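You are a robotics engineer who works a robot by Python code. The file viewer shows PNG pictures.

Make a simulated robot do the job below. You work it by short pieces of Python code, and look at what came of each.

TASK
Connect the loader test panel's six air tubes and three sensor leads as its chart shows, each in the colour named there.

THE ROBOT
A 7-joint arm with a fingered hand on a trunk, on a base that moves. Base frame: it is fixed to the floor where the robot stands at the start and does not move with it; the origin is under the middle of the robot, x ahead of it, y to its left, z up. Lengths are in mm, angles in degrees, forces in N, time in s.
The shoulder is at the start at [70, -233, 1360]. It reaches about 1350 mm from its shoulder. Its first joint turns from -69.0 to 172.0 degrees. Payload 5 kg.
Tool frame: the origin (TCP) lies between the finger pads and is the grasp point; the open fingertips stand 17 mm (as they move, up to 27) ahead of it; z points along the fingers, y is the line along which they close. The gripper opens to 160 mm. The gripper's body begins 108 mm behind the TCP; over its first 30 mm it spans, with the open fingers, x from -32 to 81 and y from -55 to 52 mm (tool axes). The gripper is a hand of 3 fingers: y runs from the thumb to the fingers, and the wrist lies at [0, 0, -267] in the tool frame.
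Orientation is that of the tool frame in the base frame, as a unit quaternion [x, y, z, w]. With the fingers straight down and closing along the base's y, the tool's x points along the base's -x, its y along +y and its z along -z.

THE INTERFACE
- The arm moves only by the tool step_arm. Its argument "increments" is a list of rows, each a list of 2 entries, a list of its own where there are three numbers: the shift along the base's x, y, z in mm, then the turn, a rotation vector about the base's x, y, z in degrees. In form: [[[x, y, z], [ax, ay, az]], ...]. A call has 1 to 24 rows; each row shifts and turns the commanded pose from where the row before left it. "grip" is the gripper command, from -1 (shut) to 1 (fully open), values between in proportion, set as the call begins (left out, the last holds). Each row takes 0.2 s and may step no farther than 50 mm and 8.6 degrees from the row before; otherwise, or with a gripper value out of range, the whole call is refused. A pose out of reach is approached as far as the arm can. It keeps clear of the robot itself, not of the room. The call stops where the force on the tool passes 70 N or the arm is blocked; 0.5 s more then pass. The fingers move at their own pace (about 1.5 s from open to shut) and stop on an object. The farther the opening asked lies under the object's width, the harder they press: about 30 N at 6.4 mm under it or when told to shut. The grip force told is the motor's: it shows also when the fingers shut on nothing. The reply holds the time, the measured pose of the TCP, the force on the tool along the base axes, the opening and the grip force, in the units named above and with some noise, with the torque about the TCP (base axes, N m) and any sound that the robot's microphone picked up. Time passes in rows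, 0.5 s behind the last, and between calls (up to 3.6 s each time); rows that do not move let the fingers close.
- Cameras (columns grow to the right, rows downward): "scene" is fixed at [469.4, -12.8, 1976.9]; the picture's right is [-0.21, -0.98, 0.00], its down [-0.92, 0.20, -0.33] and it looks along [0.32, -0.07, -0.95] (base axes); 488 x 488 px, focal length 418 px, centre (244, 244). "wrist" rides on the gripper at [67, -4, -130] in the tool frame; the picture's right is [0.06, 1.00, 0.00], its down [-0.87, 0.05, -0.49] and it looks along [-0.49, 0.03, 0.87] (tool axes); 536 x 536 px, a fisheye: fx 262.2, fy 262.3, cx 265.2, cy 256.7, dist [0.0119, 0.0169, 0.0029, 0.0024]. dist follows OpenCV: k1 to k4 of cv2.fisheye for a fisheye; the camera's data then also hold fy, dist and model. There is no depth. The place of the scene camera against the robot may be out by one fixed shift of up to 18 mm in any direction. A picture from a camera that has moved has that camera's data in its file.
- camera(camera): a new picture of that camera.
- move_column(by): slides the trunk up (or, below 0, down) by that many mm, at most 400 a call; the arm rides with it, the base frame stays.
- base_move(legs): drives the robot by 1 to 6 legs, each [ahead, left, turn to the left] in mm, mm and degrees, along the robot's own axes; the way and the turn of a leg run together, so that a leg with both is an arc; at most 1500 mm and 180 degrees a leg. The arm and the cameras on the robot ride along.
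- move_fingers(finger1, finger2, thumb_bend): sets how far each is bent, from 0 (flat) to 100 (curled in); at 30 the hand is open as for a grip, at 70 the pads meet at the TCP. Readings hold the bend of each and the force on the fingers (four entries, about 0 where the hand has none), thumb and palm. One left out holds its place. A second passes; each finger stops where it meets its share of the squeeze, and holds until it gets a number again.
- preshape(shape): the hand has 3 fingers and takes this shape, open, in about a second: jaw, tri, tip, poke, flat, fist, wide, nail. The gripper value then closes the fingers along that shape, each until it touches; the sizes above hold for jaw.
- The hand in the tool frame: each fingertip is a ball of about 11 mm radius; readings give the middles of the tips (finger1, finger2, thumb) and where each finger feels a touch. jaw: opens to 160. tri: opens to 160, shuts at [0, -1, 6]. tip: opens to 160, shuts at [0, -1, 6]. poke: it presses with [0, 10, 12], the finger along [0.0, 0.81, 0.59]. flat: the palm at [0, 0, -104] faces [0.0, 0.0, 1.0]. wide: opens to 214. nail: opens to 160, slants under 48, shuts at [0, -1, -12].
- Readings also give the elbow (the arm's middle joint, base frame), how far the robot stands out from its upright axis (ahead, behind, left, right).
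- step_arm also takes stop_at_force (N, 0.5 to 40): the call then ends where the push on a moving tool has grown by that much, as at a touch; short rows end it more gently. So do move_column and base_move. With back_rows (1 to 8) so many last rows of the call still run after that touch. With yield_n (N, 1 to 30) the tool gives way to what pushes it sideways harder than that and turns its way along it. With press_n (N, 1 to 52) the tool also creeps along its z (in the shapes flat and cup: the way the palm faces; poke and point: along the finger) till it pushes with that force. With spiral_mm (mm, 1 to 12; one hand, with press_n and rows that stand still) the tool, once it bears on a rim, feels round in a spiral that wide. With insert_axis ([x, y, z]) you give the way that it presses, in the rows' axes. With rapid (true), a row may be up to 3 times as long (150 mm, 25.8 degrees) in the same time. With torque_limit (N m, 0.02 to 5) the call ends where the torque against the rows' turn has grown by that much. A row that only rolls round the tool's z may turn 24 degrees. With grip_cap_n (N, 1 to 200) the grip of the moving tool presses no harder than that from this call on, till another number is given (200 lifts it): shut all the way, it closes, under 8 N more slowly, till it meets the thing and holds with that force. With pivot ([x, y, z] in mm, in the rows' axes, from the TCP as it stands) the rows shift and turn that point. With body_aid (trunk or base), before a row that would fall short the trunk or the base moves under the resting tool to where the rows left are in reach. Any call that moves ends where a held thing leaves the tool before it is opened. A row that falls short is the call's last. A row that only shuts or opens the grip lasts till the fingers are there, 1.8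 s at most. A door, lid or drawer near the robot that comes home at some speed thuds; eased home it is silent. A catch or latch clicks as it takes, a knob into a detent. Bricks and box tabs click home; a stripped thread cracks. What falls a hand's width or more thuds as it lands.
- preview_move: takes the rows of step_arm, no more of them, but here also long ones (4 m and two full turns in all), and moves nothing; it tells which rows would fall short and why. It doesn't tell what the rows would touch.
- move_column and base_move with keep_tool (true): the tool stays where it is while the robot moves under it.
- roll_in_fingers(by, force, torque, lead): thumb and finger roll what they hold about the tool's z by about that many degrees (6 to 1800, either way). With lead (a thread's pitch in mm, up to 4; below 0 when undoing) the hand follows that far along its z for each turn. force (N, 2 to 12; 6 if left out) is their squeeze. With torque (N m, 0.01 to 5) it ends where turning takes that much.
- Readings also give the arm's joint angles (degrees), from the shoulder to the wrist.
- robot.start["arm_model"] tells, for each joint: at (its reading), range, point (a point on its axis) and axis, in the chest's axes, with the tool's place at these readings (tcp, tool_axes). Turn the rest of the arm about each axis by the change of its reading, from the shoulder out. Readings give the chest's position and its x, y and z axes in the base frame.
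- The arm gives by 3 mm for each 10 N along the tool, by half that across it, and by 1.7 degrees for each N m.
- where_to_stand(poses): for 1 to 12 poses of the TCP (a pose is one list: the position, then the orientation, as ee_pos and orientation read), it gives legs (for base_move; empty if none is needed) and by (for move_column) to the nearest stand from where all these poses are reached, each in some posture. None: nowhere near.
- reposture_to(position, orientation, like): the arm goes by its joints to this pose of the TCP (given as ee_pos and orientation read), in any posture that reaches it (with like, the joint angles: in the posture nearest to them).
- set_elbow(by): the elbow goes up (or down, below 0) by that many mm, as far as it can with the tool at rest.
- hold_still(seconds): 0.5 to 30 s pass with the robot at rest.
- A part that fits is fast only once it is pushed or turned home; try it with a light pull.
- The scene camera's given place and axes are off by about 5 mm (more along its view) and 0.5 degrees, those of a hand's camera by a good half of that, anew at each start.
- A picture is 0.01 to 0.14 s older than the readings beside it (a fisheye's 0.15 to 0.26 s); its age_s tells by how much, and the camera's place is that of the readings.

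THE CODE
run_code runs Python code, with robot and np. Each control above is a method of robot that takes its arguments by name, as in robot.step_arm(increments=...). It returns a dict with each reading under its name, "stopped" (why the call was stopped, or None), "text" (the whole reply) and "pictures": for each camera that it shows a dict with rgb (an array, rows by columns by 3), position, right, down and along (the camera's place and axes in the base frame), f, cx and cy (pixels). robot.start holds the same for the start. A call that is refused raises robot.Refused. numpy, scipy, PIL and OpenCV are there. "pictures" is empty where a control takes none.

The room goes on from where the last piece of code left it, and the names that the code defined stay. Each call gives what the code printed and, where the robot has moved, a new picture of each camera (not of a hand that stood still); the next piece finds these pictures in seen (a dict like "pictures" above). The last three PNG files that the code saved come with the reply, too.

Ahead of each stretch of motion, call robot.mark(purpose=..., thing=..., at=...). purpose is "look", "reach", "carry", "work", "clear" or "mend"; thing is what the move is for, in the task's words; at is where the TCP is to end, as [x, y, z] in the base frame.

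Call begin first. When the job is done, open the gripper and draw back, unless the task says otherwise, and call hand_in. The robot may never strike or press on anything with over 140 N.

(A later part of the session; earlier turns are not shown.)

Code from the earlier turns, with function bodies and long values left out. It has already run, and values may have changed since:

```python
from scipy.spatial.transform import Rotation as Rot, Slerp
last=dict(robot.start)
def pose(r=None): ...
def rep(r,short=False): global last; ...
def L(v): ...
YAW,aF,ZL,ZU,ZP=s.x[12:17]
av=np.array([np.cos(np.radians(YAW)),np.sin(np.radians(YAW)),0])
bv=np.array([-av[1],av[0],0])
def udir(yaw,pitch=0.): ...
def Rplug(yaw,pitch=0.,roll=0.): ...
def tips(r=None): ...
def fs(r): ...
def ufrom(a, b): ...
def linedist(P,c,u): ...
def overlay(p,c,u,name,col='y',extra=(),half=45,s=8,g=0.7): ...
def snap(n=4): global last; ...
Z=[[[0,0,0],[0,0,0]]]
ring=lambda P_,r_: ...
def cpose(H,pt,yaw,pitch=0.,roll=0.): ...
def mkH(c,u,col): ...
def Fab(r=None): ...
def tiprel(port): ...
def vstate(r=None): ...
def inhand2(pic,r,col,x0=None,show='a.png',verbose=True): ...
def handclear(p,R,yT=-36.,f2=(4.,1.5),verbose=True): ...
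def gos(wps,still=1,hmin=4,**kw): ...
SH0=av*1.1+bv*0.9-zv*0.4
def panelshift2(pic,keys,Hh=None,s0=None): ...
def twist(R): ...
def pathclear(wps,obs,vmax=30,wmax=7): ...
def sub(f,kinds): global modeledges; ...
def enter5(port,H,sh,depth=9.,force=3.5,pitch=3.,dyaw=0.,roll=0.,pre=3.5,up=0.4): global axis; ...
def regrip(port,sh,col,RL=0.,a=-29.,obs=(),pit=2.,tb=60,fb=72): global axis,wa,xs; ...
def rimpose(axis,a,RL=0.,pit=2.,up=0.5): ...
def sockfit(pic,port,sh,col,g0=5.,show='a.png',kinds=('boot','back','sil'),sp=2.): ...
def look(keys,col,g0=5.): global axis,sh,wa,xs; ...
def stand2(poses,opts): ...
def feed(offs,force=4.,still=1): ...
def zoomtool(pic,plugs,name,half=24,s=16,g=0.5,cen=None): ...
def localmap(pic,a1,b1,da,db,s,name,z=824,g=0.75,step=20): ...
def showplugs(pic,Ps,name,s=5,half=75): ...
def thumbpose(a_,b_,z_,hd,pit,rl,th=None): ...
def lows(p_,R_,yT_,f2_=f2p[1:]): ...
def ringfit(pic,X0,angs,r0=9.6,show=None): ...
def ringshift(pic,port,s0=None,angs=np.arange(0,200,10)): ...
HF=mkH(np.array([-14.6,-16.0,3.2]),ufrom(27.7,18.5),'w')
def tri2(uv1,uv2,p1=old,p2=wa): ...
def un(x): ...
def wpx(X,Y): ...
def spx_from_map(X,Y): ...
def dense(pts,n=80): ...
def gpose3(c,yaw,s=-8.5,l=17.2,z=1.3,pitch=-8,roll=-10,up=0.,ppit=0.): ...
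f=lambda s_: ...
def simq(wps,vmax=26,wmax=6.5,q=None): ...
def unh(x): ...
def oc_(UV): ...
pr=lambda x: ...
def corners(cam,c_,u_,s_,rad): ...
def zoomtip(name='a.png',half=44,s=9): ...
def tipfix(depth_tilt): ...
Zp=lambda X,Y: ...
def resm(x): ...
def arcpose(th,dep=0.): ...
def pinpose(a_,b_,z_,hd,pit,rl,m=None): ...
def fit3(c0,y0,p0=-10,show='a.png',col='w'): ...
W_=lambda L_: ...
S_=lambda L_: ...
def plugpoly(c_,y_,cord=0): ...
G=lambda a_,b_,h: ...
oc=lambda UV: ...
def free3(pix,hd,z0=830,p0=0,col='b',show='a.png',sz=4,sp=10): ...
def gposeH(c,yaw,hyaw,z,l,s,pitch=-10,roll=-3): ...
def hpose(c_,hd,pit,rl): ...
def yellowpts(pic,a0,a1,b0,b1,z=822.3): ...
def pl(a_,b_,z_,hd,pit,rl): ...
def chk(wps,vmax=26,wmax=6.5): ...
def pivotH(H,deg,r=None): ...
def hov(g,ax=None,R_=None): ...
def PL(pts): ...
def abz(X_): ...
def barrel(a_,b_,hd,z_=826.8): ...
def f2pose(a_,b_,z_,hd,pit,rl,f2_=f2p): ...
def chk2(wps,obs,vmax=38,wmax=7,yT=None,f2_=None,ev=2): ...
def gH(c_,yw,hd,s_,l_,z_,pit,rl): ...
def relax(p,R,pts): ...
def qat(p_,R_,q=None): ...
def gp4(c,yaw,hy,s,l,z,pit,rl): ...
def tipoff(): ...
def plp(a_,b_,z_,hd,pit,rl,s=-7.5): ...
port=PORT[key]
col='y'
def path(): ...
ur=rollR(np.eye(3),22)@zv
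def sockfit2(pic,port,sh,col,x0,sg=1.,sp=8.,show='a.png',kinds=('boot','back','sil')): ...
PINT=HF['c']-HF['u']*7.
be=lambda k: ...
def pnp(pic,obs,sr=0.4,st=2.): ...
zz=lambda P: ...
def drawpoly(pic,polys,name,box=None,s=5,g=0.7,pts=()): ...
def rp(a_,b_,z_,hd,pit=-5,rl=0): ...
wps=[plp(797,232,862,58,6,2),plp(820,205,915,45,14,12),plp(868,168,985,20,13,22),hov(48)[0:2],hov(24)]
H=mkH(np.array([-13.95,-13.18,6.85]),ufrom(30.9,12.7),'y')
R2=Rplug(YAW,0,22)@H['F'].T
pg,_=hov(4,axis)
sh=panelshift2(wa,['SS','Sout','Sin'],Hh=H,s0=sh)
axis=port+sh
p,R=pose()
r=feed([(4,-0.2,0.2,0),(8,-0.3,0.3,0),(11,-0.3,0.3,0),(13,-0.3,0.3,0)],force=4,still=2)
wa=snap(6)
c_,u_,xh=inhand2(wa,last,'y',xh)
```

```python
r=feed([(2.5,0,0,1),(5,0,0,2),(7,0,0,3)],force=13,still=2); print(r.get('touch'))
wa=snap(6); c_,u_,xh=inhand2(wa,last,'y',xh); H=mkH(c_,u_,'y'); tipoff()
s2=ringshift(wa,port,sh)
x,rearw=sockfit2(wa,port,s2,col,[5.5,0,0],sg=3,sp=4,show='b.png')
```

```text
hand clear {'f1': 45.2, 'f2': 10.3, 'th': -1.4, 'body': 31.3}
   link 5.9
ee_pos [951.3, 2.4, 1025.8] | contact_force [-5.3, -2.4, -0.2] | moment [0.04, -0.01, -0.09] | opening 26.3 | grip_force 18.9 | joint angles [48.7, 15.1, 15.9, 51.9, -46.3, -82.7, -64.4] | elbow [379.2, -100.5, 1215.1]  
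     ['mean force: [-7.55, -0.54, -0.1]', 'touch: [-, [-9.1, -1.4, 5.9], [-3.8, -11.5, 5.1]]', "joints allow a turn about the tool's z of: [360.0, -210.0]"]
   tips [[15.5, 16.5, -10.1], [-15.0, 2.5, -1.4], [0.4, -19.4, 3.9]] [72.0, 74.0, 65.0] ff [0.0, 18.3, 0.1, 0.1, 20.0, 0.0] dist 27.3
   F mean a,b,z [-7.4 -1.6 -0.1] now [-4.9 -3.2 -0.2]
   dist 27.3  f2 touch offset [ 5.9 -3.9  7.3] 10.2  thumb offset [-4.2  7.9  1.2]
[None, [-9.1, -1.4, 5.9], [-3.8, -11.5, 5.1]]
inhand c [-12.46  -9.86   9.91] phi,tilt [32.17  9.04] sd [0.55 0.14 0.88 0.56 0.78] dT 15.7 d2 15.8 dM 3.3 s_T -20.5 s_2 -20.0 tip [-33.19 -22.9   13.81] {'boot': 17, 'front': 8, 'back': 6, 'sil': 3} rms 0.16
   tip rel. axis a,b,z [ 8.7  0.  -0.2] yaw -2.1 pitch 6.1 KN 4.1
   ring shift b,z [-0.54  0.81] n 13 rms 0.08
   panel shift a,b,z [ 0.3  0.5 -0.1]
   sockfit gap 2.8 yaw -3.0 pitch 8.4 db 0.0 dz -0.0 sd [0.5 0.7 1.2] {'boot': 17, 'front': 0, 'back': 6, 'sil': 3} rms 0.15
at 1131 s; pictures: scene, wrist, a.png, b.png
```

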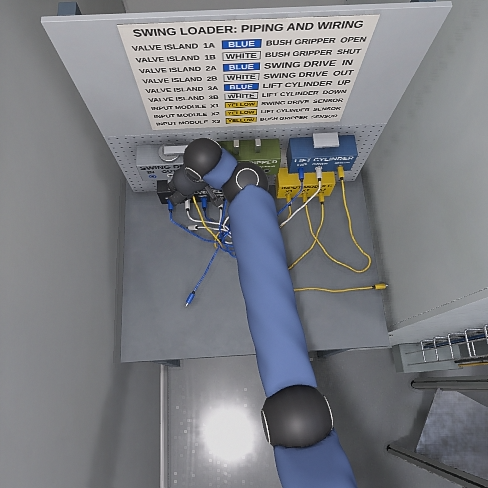

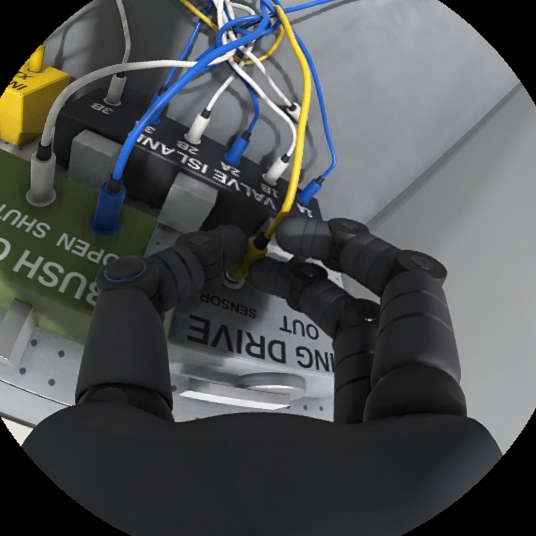

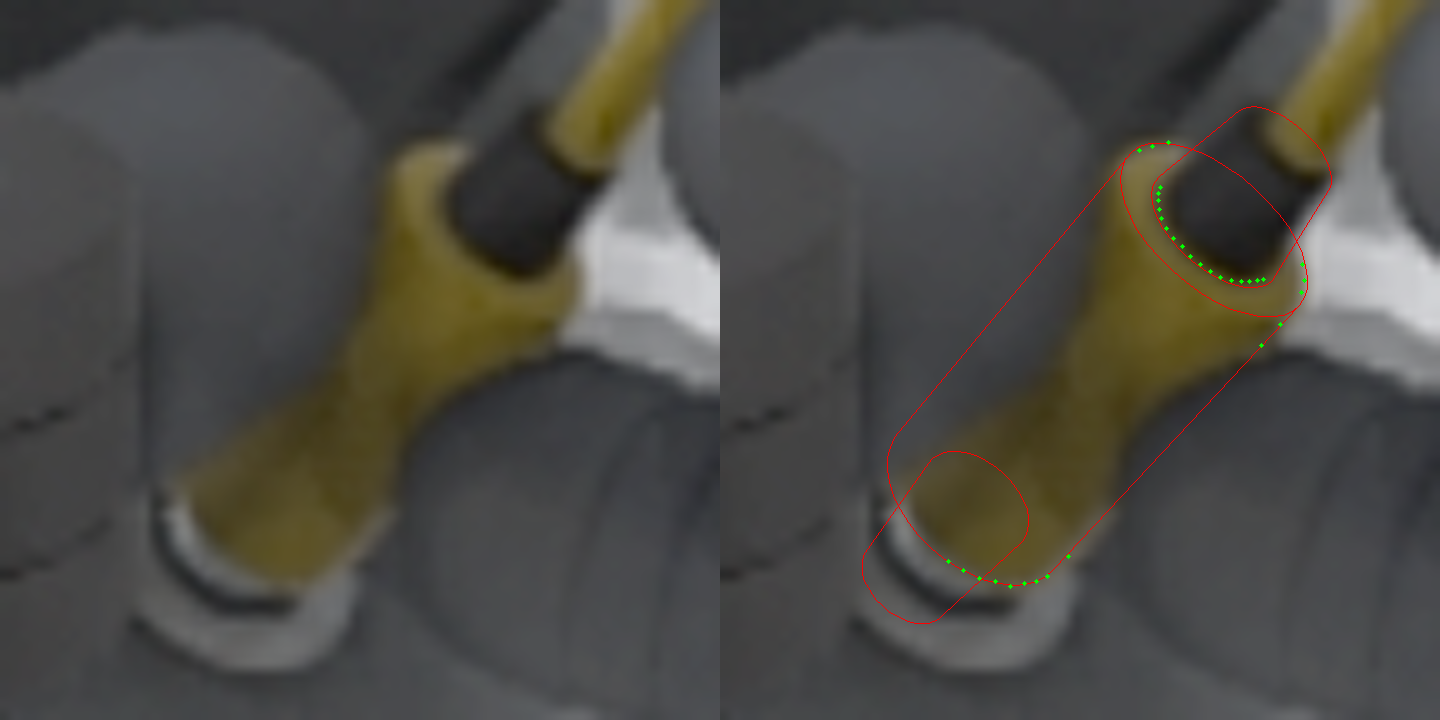

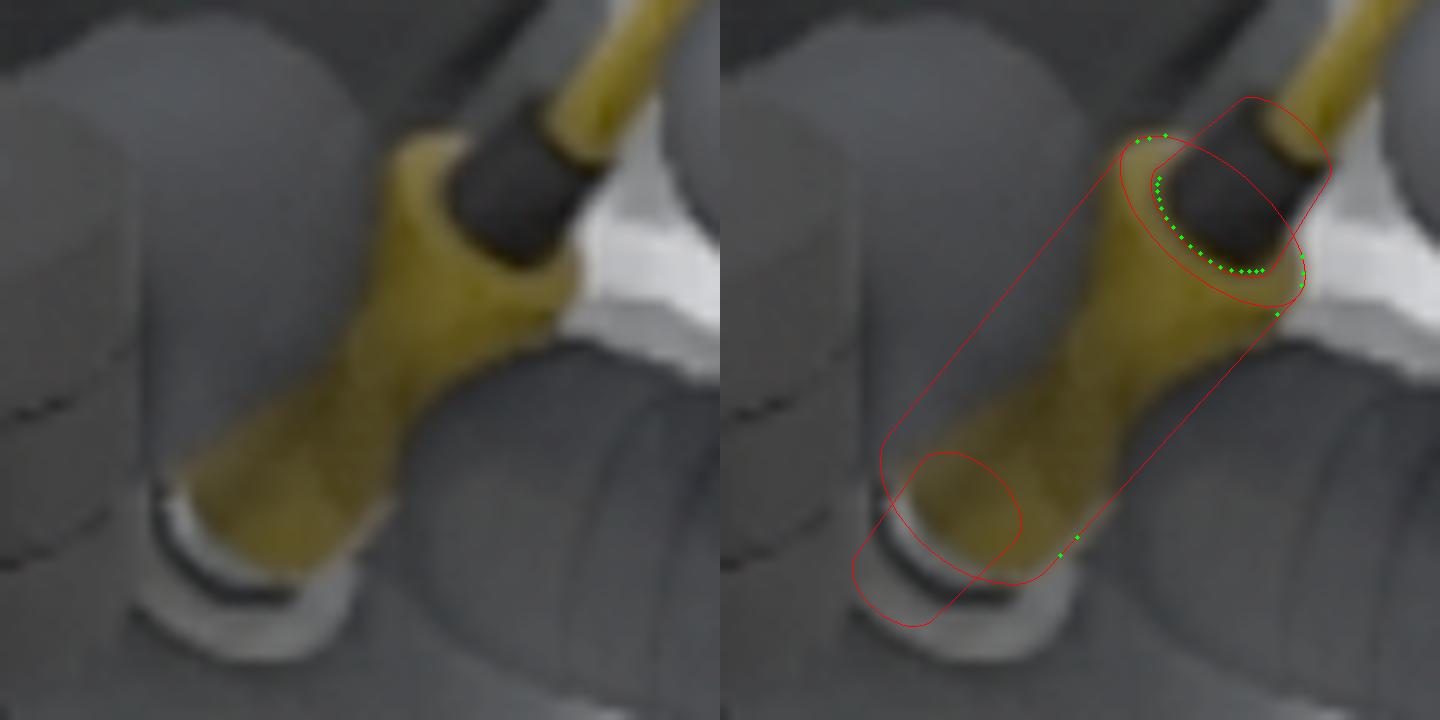

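```python
robot.mark(purpose='work',thing='grip yellow lead plug anew in SWING DRIVE SENSOR to press it home',at=L(pose()[0]))
r=rep(robot.move_fingers(thumb_bend=61.5,finger2=72)); fs(r); Fab(r)
wa=snap(2); wa=snap(6)
s2=ringshift(wa,port,sh); sh=s2; axis=port+sh
x,rearw=sockfit2(wa,port,s2,col,[4,-1,4],sg=3,sp=5,show='b.png'); tiprel(axis)
p,R=pose(); print('rear rel axis',np.round([(rearw-axis)@av,(rearw-axis)@bv,(rearw-axis)[2]],1),'rear tool',(R.T@(rearw-p)).round(1))
```

```text
ee_pos [952.1, 3.2, 1026.6] | contact_force [-1.1, 0.1, 0.0] | moment [0.0, -0.01, -0.03] | opening 34.7 | grip_force 0.2 | joint angles [48.7, 15.2, 15.9, 51.9, -46.3, -82.6, -64.5] | elbow [383.4, -101.4, 1218.8]  
     ['mean force: [-1.18, -0.62, 0.23]']
   tips [[15.5, 16.5, -10.1], [-14.6, 7.2, 3.3], [0.4, -28.1, 4.9]] [72.0, 72.0, 62.0] ff [0.0, 0.2, 0.1, 0.1, 0.1, 0.1] dist 38.4
   F mean a,b,z [-1.1 -0.8  0.2] now [-1.1 -0.1  0. ]
   ring shift b,z [-0.56  0.35] n 19 rms 0.33
   panel shift a,b,z [ 0.1  0.4 -0.3]
   sockfit gap 4.0 yaw -1.2 pitch 5.2 db -0.1 dz -0.1 sd [0.5 0.6 1.1] {'boot': 17, 'front': 0, 'back': 6, 'sil': 18} rms 0.20
    f2 [-23.6  16.6   3.9] th [-17.8 -20.7  -3.1]
rear rel axis [-31.5   0.7  -3.1] rear tool [ 1.6 -2.8  5. ]
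at 1132 s; pictures: scene, wrist, b.png
```

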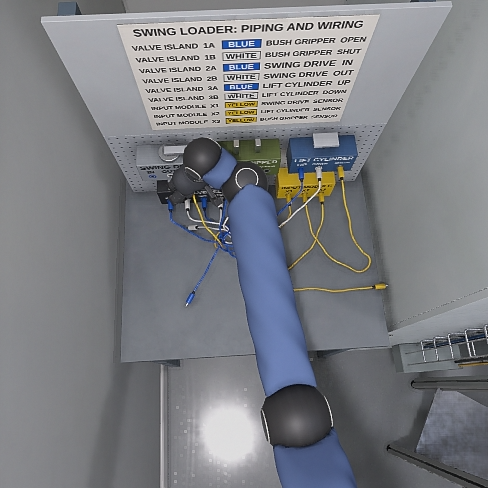

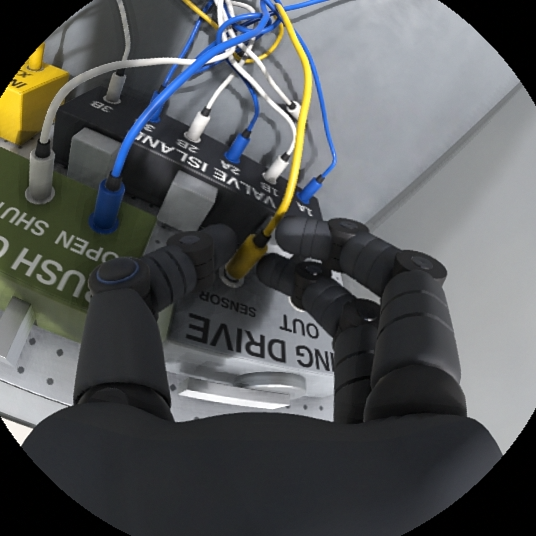

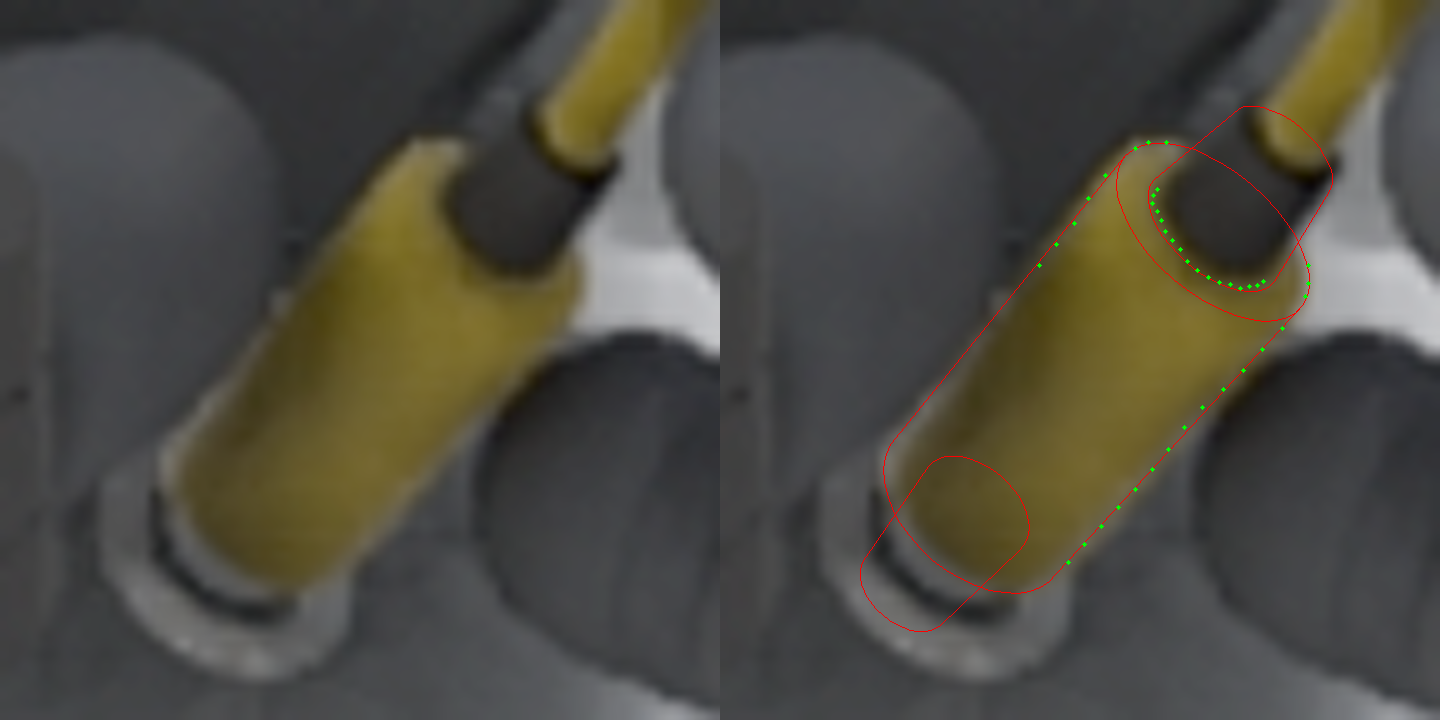

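```python
uS=udir(YAW+x[1],x[2]); pinw=rearw+uS*6.8
Rg=cpose(HF,rearw,YAW,2.5,22)[1]; upT=HF['F'][:,2]; pg=pinw-Rg@(PINT+upT*0.6)
d=pg-p; print('move',np.round([d@av,d@bv,d[2]],1),Rot.from_matrix(Rg@R.T).as_rotvec(degrees=True).round(1))
print(relax(pg,Rg,[last['fingertips'][1],last['fingertips'][2],(-15.3,0,-2),(0,-25,3.3)]),np.round([(pinw-axis)@av,(pinw-axis)@bv,(pinw-axis)[2]],1))
for nm,t in zip('f2 th'.split(),last['fingertips'][1:]):
    print(nm,[round(linedist(p+(pg-p)*k+(R if k<.5 else Rg)@np.array(t),rearw,uS),1) for k in (0,.5,1)])
handclear(pg+av*4,Rg,-25,(0,-2))
```

```text
move [-5.   5.7 -8. ] [-0.7 -4.8 -4. ]
[array([-27.9,  21.6,  -3.3]), array([-24.1, -16.1,  -9.9]), array([-26. ,  14.6,   2. ]), array([-25.7, -13.4,  -8.4])] [-24.7   0.5  -2.5]
f2 [np.float64(17.3), np.float64(18.5), np.float64(21.0)]
th [np.float64(21.1), np.float64(19.7), np.float64(18.2)]
   hand clear {'f1': 46.6, 'f2': 10.3, 'th': 7.6, 'body': 39.0}
at 1132 s; pictures: none, as the robot has not moved
```

```python
pg=pg+av*0.5
r=gos([(pg,Rg)],still=4,stop_at_force=3,hmin=2); fs(r); Fab(r)
wa=snap(8)
s2=ringshift(wa,port,sh); sh=s2; axis=port+sh
x,rearw=sockfit2(wa,port,s2,col,[4,-1,5],sg=1,sp=5,show='b.png'); tiprel(axis)
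p,R=pose(); uS=udir(YAW+x[1],x[2]); pinw=rearw+uS*6.8; e_=R.T@(pinw-p)-PINT; print('pinch point error s,l,up',(HF['F'].T@e_).round(1))
```

```text
sim end q [ 45.  16.  11.  57. -41. -78. -62.] min margin 34 min clear 40 rows 3
   hand clear start -2 min 1 end 10
ee_pos [947.6, 9.1, 1017.7] | contact_force [0.5, 0.8, 0.2] | moment [-0.05, 0.01, -0.03] | opening 35.4 | grip_force 0.2 | joint angles [44.3, 15.7, 11.0, 58.3, -41.8, -79.0, -60.9] | elbow [358.3, -112.9, 1183.7]  
     ['mean force: [-0.02, 0.1, 0.2]', "joints allow a turn about the tool's z of: [360.0, -220.0]"]
   tips [[15.5, 16.5, -10.1], [-14.8, 5.8, 3.7], [0.7, -30.3, 5.5]] [72.0, 72.0, 61.0] ff [0.0, 0.0, 0.1, 0.0, 0.0, 0.0] dist 39.3
   F mean a,b,z [-0.   0.1  0.2] now [0.4 0.9 0.2]
   ring shift b,z [ 0.32 -1.1 ] n 19 rms 0.37
   panel shift a,b,z [-0.4  0.5 -1.1]
   sockfit gap 4.0 yaw -1.2 pitch 5.1 db -0.0 dz -0.1 sd [0.7 0.5 1.1] {'boot': 17, 'front': 0, 'back': 3, 'sil': 18} rms 0.21
    f2 [-26.5  20.3  -3.6] th [-22.9 -18.2 -10.6]
pinch point error s,l,up [-0.3  0.2  0.6]
at 1134 s; pictures: scene, wrist, b.png
```

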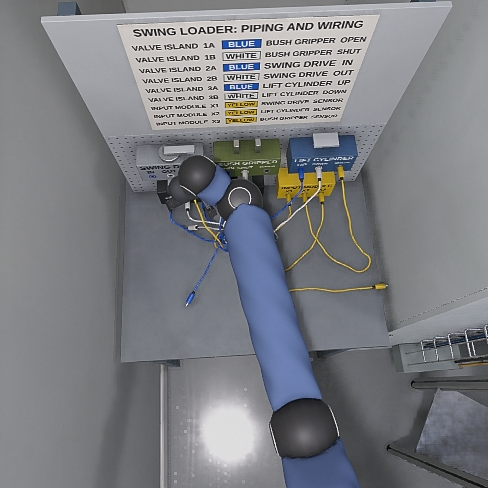

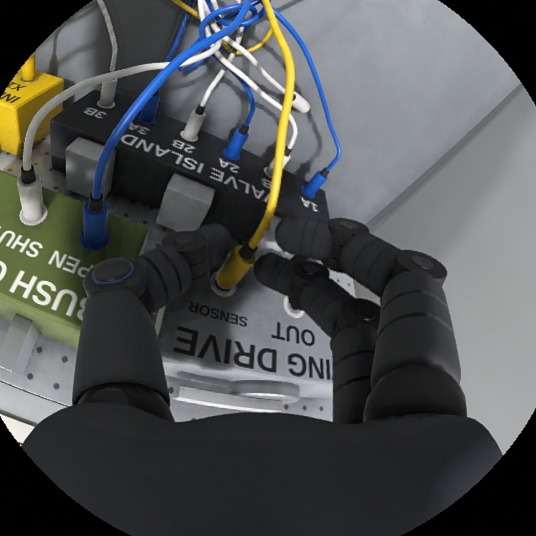

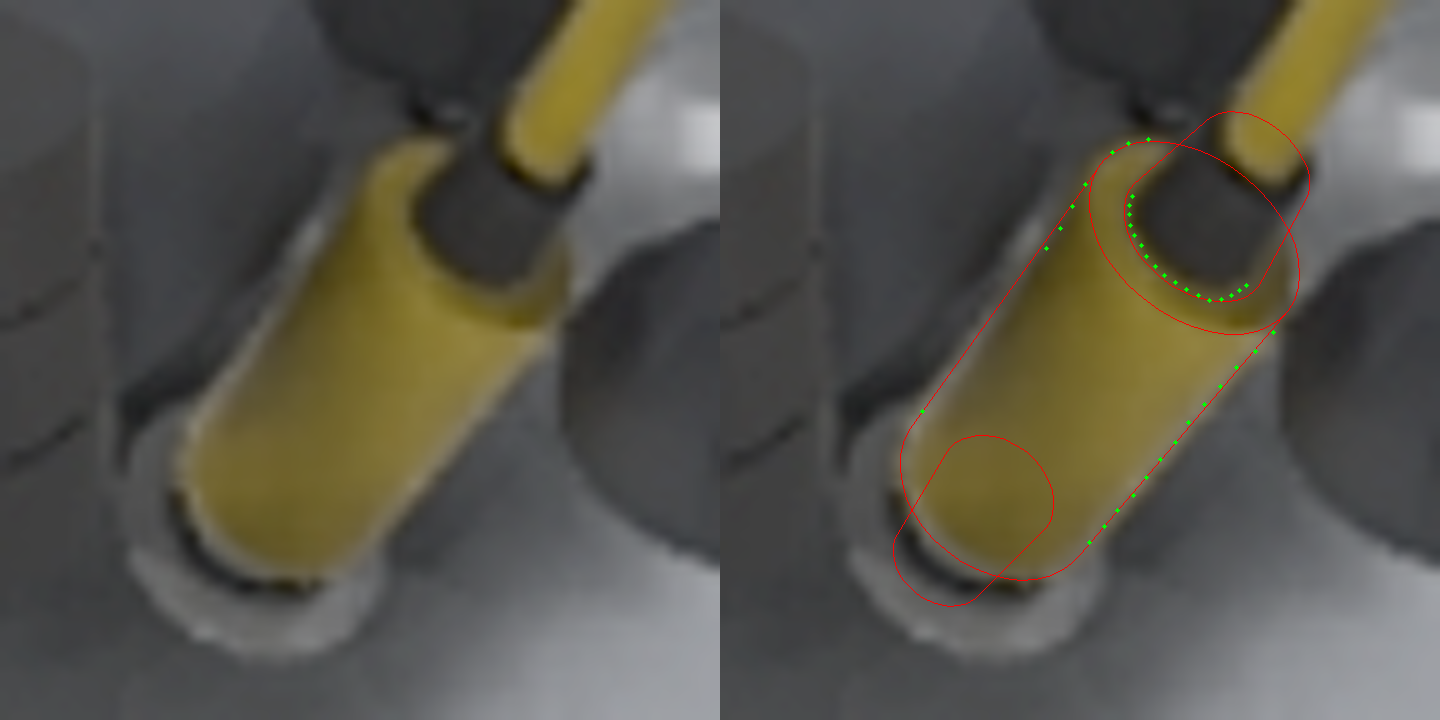

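```python
def contacts(r=None):
    r=r or last; t=r.get('touch')
    if not t: print('   no touch'); return
    F_=HF['F']; dl=np.array([0,0.45,0.9])
    for nm,i in (('f2',1),('th',2)):
        if t[i] is None or isinstance(t[i],str): print('   ',nm,'none'); continue
        o=np.array(t[i])-np.array(r['fingertips'][i]); print('   ',nm,'offset s,l,up',(F_.T@o).round(1),'along thumb %.1f'%(o@dl) if i==2 else '')
r=rep(robot.move_fingers(thumb_bend=62.5,finger2=76)); fs(r); Fab(r); contacts(); tiprel(axis)
```

```text
ee_pos [948.2, 10.1, 1017.4] | contact_force [0.1, 2.0, -0.1] | moment [-0.04, -0.01, 0.07] | opening 34.7 | grip_force 6.6 | joint angles [44.3, 15.7, 11.0, 58.3, -41.8, -79.0, -61.0] | elbow [358.3, -112.9, 1183.7]  
     ['mean force: [-0.2, 1.12, 0.07]', 'touch: [-, [-12.2, -10.6, -3.9], [-4.7, -21.9, -0.7]]']
   tips [[15.5, 16.5, -10.1], [-14.7, -3.2, -4.7], [0.1, -29.0, 5.0]] [72.0, 77.0, 61.0] ff [0.0, 7.5, 0.0, 0.0, 5.6, 0.0] dist 31.3
   F mean a,b,z [-0.4  1.1  0.1] now [-0.2  2.  -0.1]
    f2 offset s,l,up [ 1.4 -7.6  1.3] 
    th offset s,l,up [-0.9  9.6  3.7] along thumb -1.9
    f2 [-25.5  11.6   4.7] th [-23.  -16.2  -9.4] touch-f2 [-24.    4.    3.2] touch-th [-24.1  -8.7  -2.4]
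at 1135 s; pictures: scene, wrist
```

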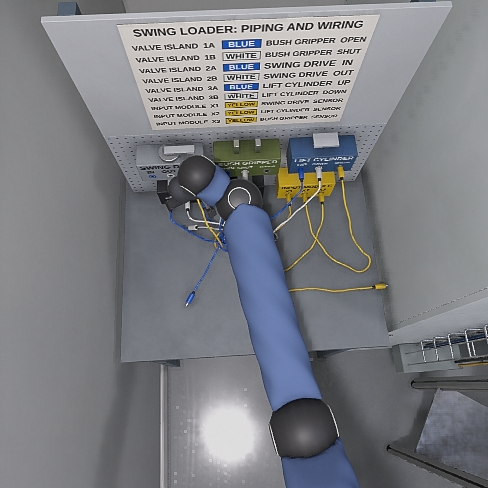

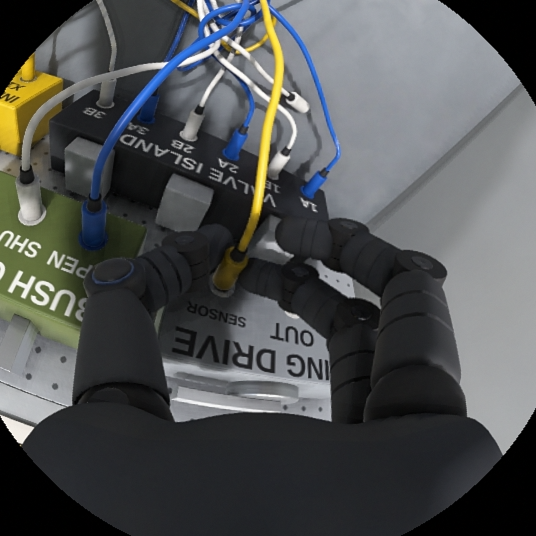

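```python
def state(x0,sg=1.,show='b.png'):
    global wa,sh,axis,x,rearw
    wa=snap(8); s2=ringshift(wa,port,sh); sh=s2; axis=port+sh
    x,rearw=sockfit2(wa,port,s2,col,x0,sg=sg,sp=5,show=show); tiprel(axis)
    p,R=pose(); uS=udir(YAW+x[1],x[2]); m=tips()[1:].mean(0); q_=rearw+uS*((m-rearw)@uS); e_=R.T@(q_-m)
    print('   axis rel. tips mid s,l,up',(HF['F'].T@e_).round(1),' tips ahead of rear %.1f'%((m-rearw)@uS),' axis pt rel. socket axis b,z',np.round([(q_-axis)@bv,(q_-axis)[2]],1))
state([4,3,-1],0.7)
```

```text
ring shift b,z [-0.79  1.37] n 20 rms 0.42
   panel shift a,b,z [ 0.3 -0.  -0.2]
   sockfit gap 3.8 yaw 5.8 pitch 0.3 db -0.2 dz -0.1 sd [0.7 0.5 0.9] {'boot': 15, 'front': 0, 'back': 2, 'sil': 4} rms 0.10
    f2 [-26.   11.5   4. ] th [-23.4 -16.3 -10.2] touch-f2 [-24.6   3.9   2.4] touch-th [-24.6  -8.8  -3.2]
   axis rel. tips mid s,l,up [0.2 0.6 2.9]  tips ahead of rear 6.6  axis pt rel. socket axis b,z [-2.9 -0.2]
at 1135 s; pictures: b.png
```

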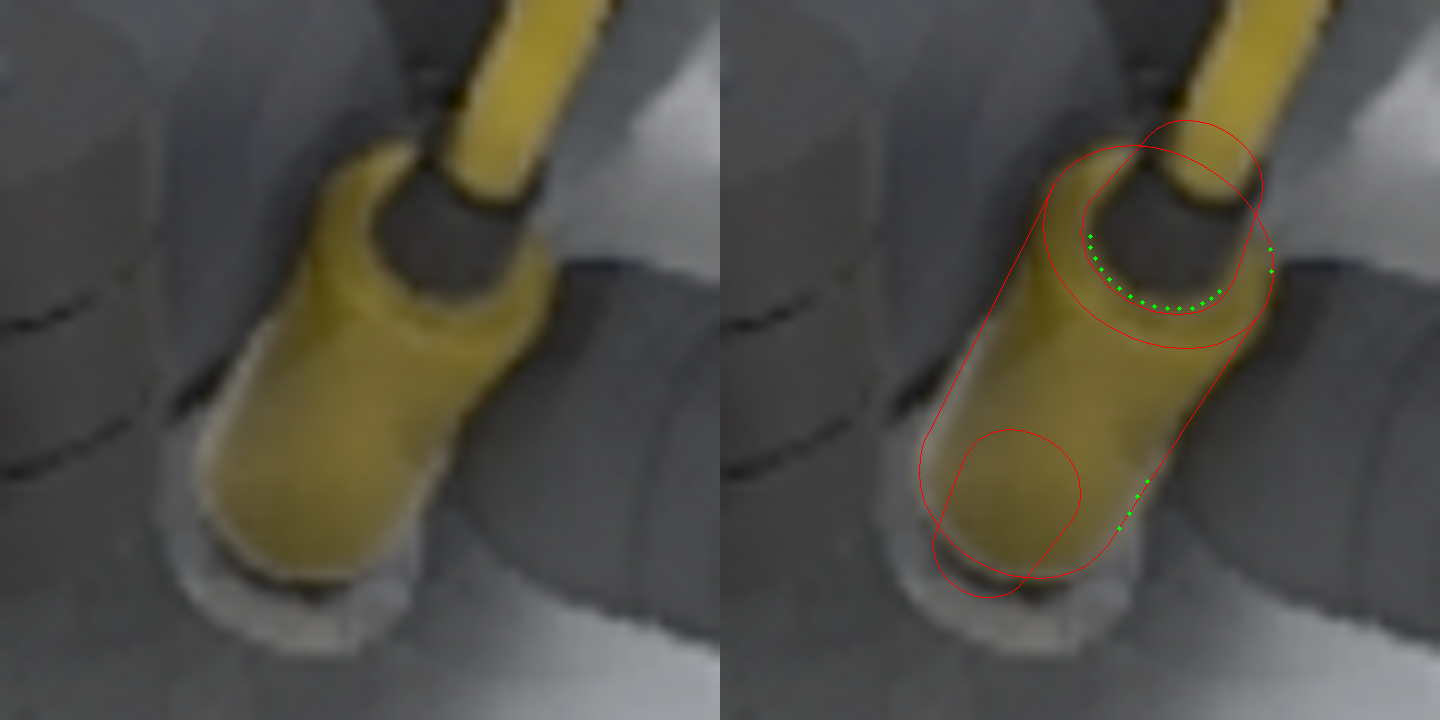

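```python
r=rep(robot.move_fingers(thumb_bend=65.5,finger2=78)); fs(r); Fab(r); contacts()
state([3.8,1,1],0.7)
```

```text
ee_pos [947.6, 8.7, 1018.3] | contact_force [-0.8, -0.2, 0.2] | moment [-0.04, 0.03, -0.01] | opening 32.1 | grip_force 10.7 | joint angles [44.4, 15.7, 10.9, 58.3, -41.8, -79.0, -60.9] | elbow [358.3, -112.9, 1183.7]  
     ['mean force: [-0.02, 0.74, 0.17]', 'touch: [-, [-11.6, -9.2, -4.1], [-3.9, -19.8, -0.7]]']
   tips [[15.5, 16.5, -10.1], [-15.3, -1.7, -6.2], [0.0, -25.0, 6.8]] [72.0, 77.0, 65.0] ff [0.0, 11.2, 0.1, 0.0, 11.0, 0.1] dist 30.8
   F mean a,b,z [-0.1  0.7  0.2] now [-0.8 -0.3  0.2]
    f2 offset s,l,up [ 0.9 -8.6 -0.1] 
    th offset s,l,up [-1.4  7.9  5.9] along thumb -4.4
   ring shift b,z [ 0.67 -1.07] n 16 rms 0.33
   panel shift a,b,z [-0.3  0.5 -0.9]
   sockfit gap 3.9 yaw 3.8 pitch 1.7 db -0.1 dz -0.0 sd [0.6 0.5 0.9] {'boot': 13, 'front': 0, 'back': 2, 'sil': 6} rms 0.21
    f2 [-26.1  11.7   5.3] th [-23.9 -13.5 -12.2] touch-f2 [-25.2   3.8   2. ] touch-th [-25.7  -8.4  -3.9]
   axis rel. tips mid s,l,up [0.1 0.1 2.8]  tips ahead of rear 6.3  axis pt rel. socket axis b,z [-1.9 -0.9]
at 1136 s; pictures: scene, wrist, b.png
```

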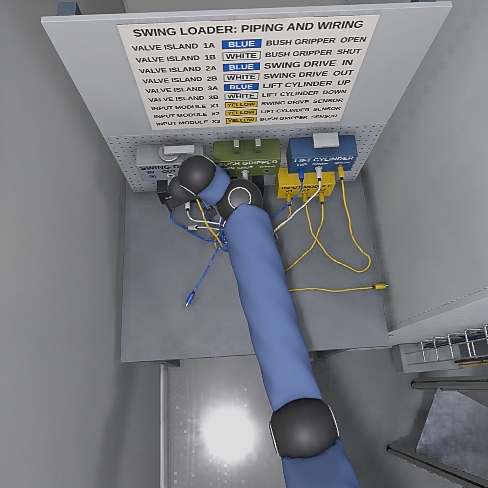

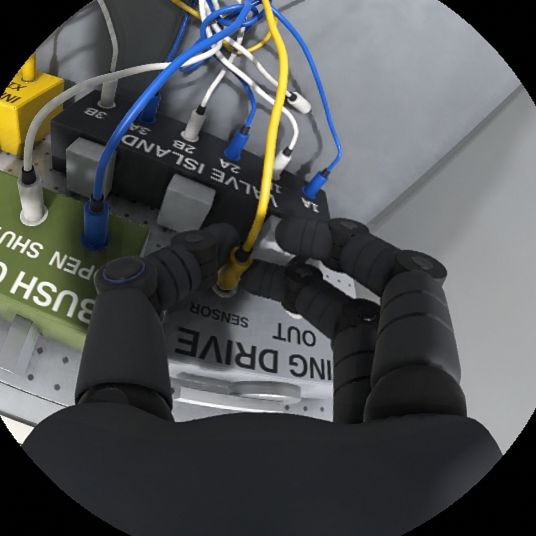

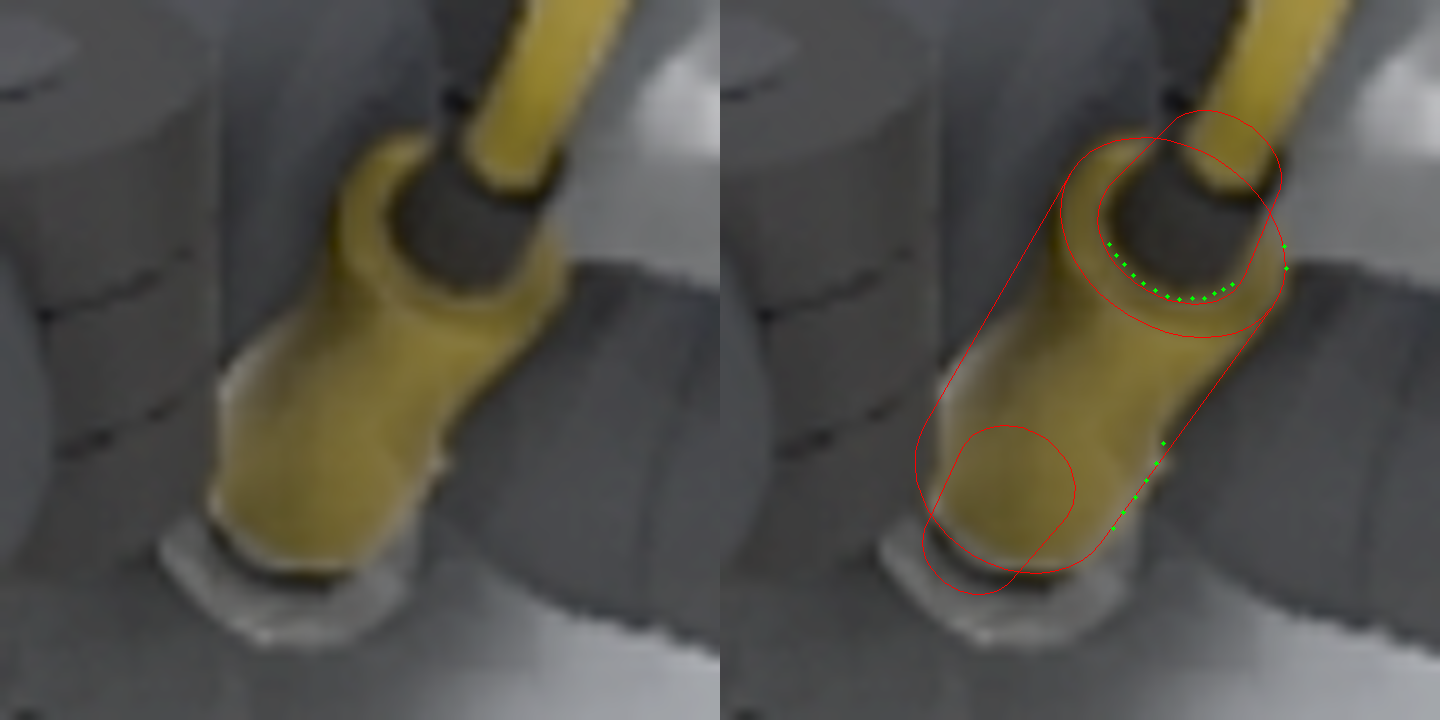

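```python
r=rep(robot.move_fingers(thumb_bend=59.5,finger2=74.5)); fs(r); Fab(r); contacts()
state([3.9,2,2],0.7)
```

```text
ee_pos [947.7, 8.8, 1018.7] | contact_force [0.8, 1.0, 0.9] | moment [0.03, -0.02, 0.01] | opening 40.3 | grip_force 0.0 | joint angles [44.3, 15.7, 11.0, 58.3, -41.8, -79.0, -60.9] | elbow [358.3, -112.9, 1183.7]  
     ['mean force: [-0.12, 0.17, -0.01]']
   tips [[15.5, 16.5, -10.1], [-14.7, 2.4, -0.1], [-0.7, -35.2, 4.6]] [72.0, 74.0, 59.0] ff [0.0, 0.1, 0.1, 0.0, 0.0, 0.0] dist 40.4
   F mean a,b,z [-0.1  0.2 -0. ] now [0.6 1.1 0.9]
   no touch
   ring shift b,z [-0.51  0.03] n 18 rms 0.32
   panel shift a,b,z [-0.2  0.  -0.9]
   sockfit gap 3.8 yaw 4.3 pitch 4.4 db 0.1 dz -0.1 sd [0.5 0.4 0.9] {'boot': 17, 'front': 0, 'back': 6, 'sil': 26} rms 0.18
    f2 [-26.2  16.4  -0.3] th [-19.6 -22.4  -9.3]
   axis rel. tips mid s,l,up [-0.2  2.1  2.1]  tips ahead of rear 8.1  axis pt rel. socket axis b,z [-1.8 -2.1]
at 1137 s; pictures: scene, wrist, b.png
```

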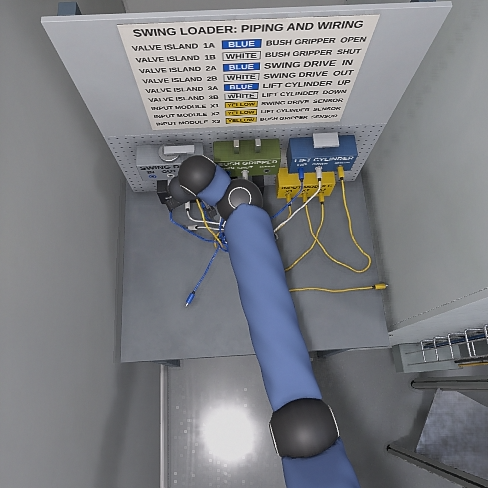

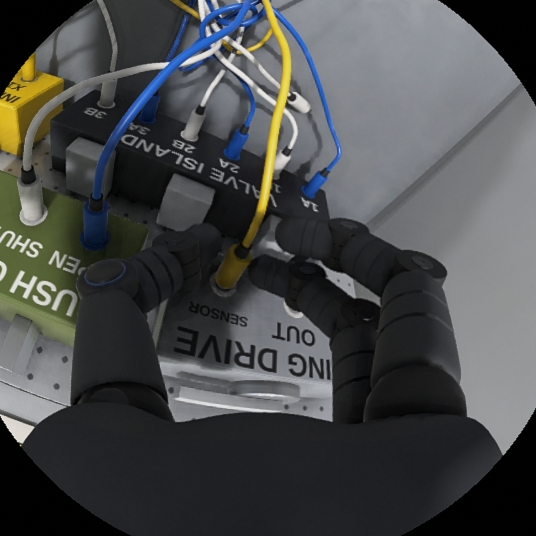

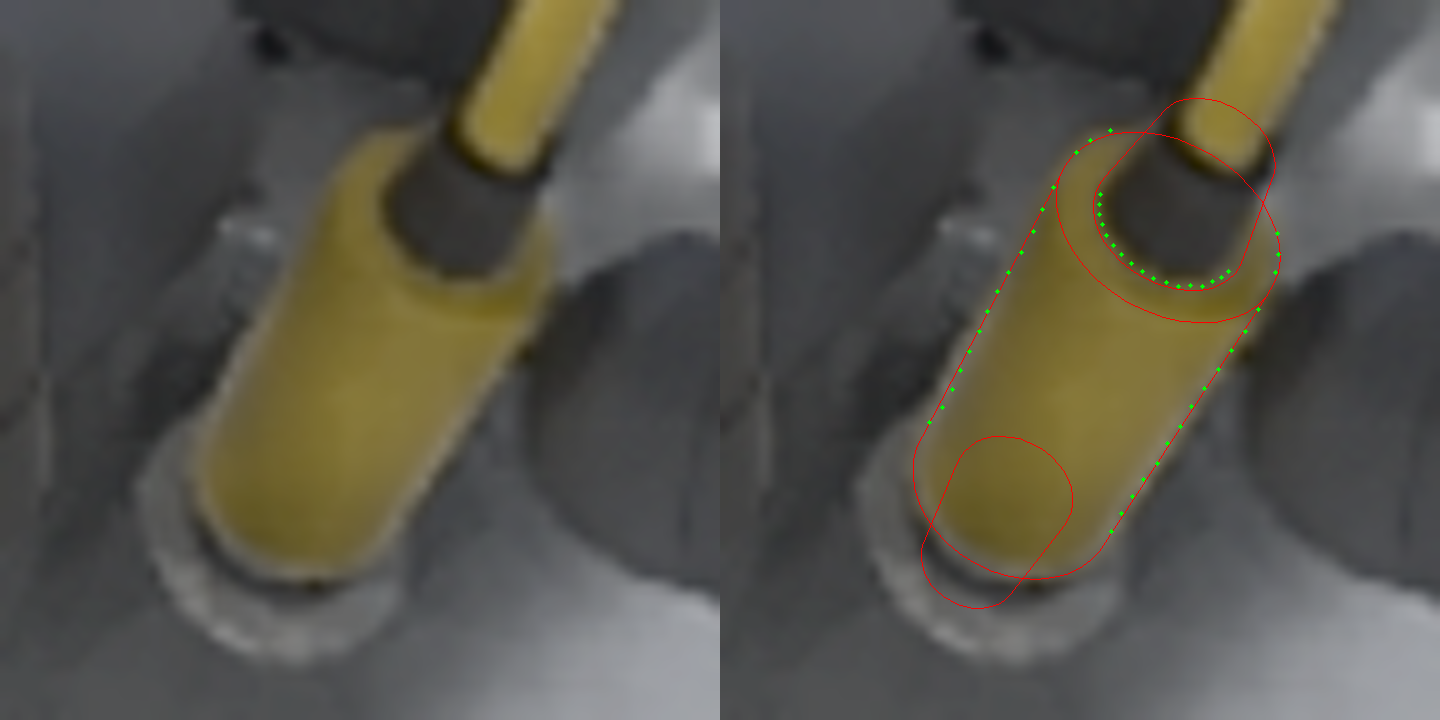

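```python
r=rep(robot.step_arm(increments=[[L(ur*3.2-av*0.7),[0,0,0]]]+Z*3,stop_at_force=3)); Fab(r)
state([3.8,4,4],0.5)
p,R=pose(); uS=udir(YAW+x[1],x[2]); print('plug pinch pt in HF frame',(HF['F'].T@(R.T@(rearw+uS*7.3-p))).round(1),'socket axis',(HF['F'].T@(R.T@(axis-av*24-p))).round(1))
```

```text
ee_pos [947.2, 8.9, 1019.5] | contact_force [0.4, 0.7, 0.1] | moment [0.01, -0.03, 0.01] | opening 39.5 | grip_force 0.0 | joint angles [44.3, 15.5, 11.5, 58.8, -42.2, -79.5, -60.8] | elbow [356.9, -110.4, 1187.1]  
     ['mean force: [-0.23, 0.35, 0.03]', "joints allow a turn about the tool's z of: [360.0, -220.0]"]
   F mean a,b,z [-0.3  0.3  0. ] now [0.3 0.8 0.1]
   ring shift b,z [0.37 0.35] n 19 rms 0.35
   panel shift a,b,z [-0.1  0.4 -0.6]
   sockfit gap 3.8 yaw 4.2 pitch 5.0 db 0.1 dz -0.1 sd [0.4 0.4 0.8] {'boot': 17, 'front': 0, 'back': 6, 'sil': 24} rms 0.20
    f2 [-27.4  15.1   2.5] th [-21.9 -23.6  -7.1]
   axis rel. tips mid s,l,up [-0.2  2.1 -1. ]  tips ahead of rear 6.4  axis pt rel. socket axis b,z [-1.9 -2.5]
plug pinch pt in HF frame [14.6 -8.   3.5] socket axis [14.6 -5.4  5. ]
at 1138 s; pictures: scene, wrist, b.png
```

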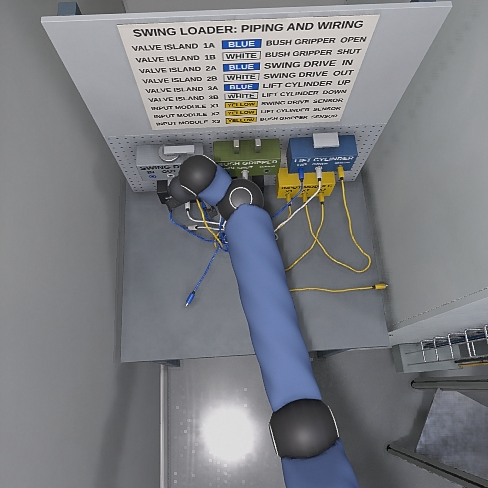

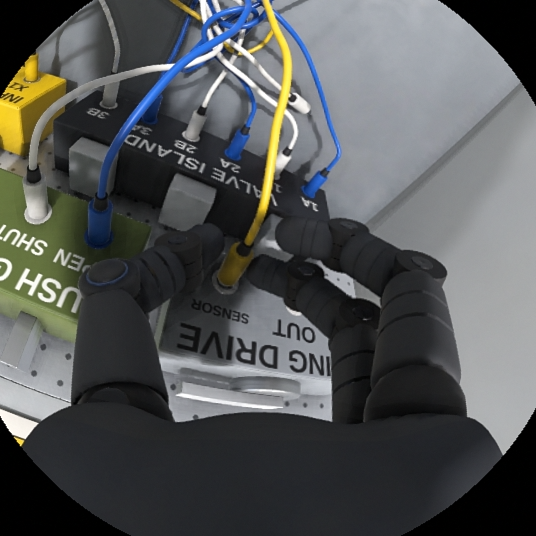

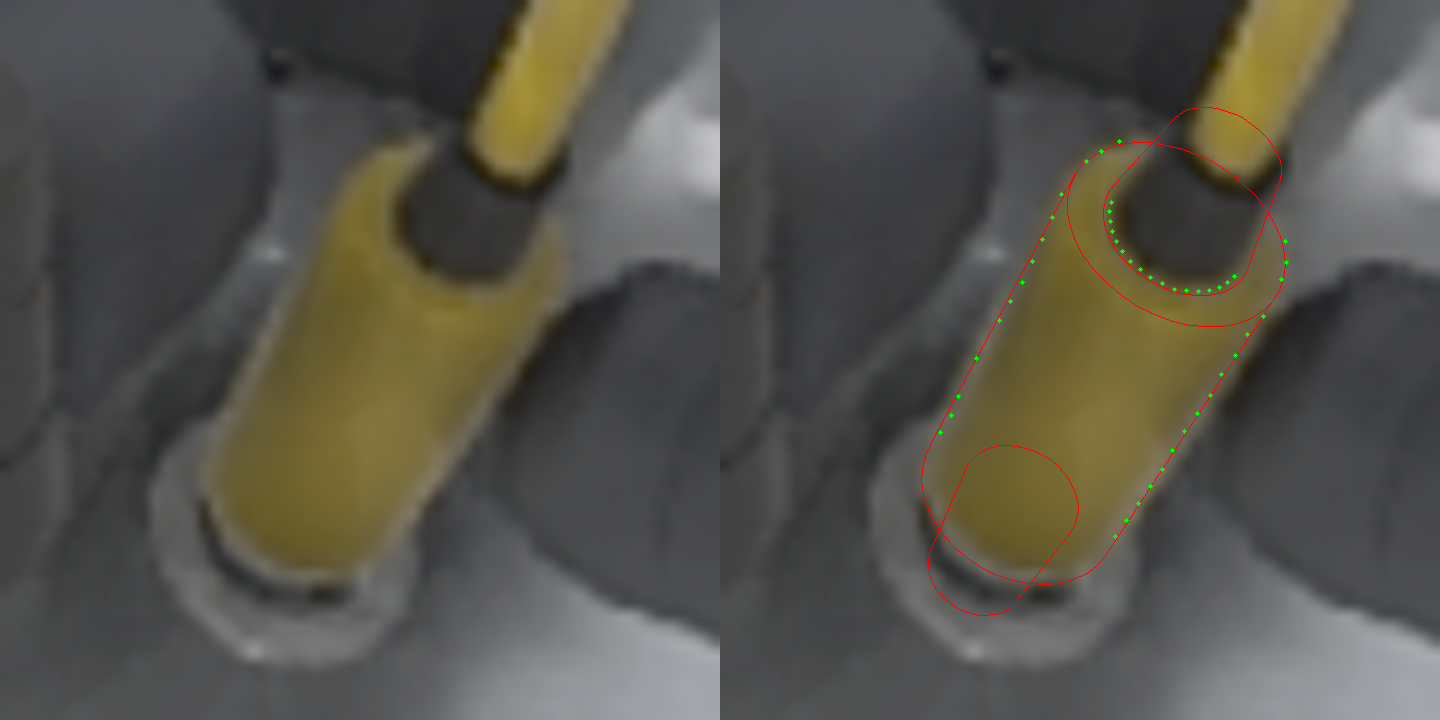

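```python
r=rep(robot.move_fingers(thumb_bend=63,finger2=75.8)); fs(r); Fab(r); contacts()
state([3.8,1,4],0.5)
```

```text
ee_pos [947.6, 9.3, 1019.1] | contact_force [0.8, -0.9, -0.1] | moment [0.03, 0.01, -0.01] | opening 31.8 | grip_force 8.0 | joint angles [44.3, 15.6, 11.4, 58.7, -42.2, -79.5, -60.9] | elbow [355.4, -111.1, 1186.3]  
     ['mean force: [0.73, -0.62, 0.0]', 'touch: [-, [-11.5, -5.1, 2.0], [-4.6, -18.4, 2.8]]']
   tips [[15.5, 16.5, -10.1], [-15.3, 1.2, 0.1], [-0.1, -25.2, 5.3]] [72.0, 74.0, 63.0] ff [0.0, 7.8, 0.0, 0.0, 8.6, 0.0] dist 30.9
   F mean a,b,z [ 0.8 -0.5  0. ] now [ 0.9 -0.8 -0.1]
    f2 offset s,l,up [ 0.2 -7.6 -0.3] 
    th offset s,l,up [-0.   8.5  0.8] along thumb 0.8
   ring shift b,z [ 0.73 -0.47] n 14 rms 0.35
   panel shift a,b,z [-0.5  1.  -0.9]
   sockfit gap 4.0 yaw 0.2 pitch 5.8 db 0.0 dz -0.1 sd [0.5 0.5 0.9] {'boot': 17, 'front': 0, 'back': 2, 'sil': 8} rms 0.17
    f2 [-25.6  14.1   2.4] th [-24.7 -15.   -7.7] touch-f2 [-25.3   7.2  -0.7] touch-th [-24.9  -7.5  -3.8]
   axis rel. tips mid s,l,up [ 0.   0.3 -0.3]  tips ahead of rear 6.3  axis pt rel. socket axis b,z [-0.1 -2.8]
at 1139 s; pictures: scene, wrist, b.png
```

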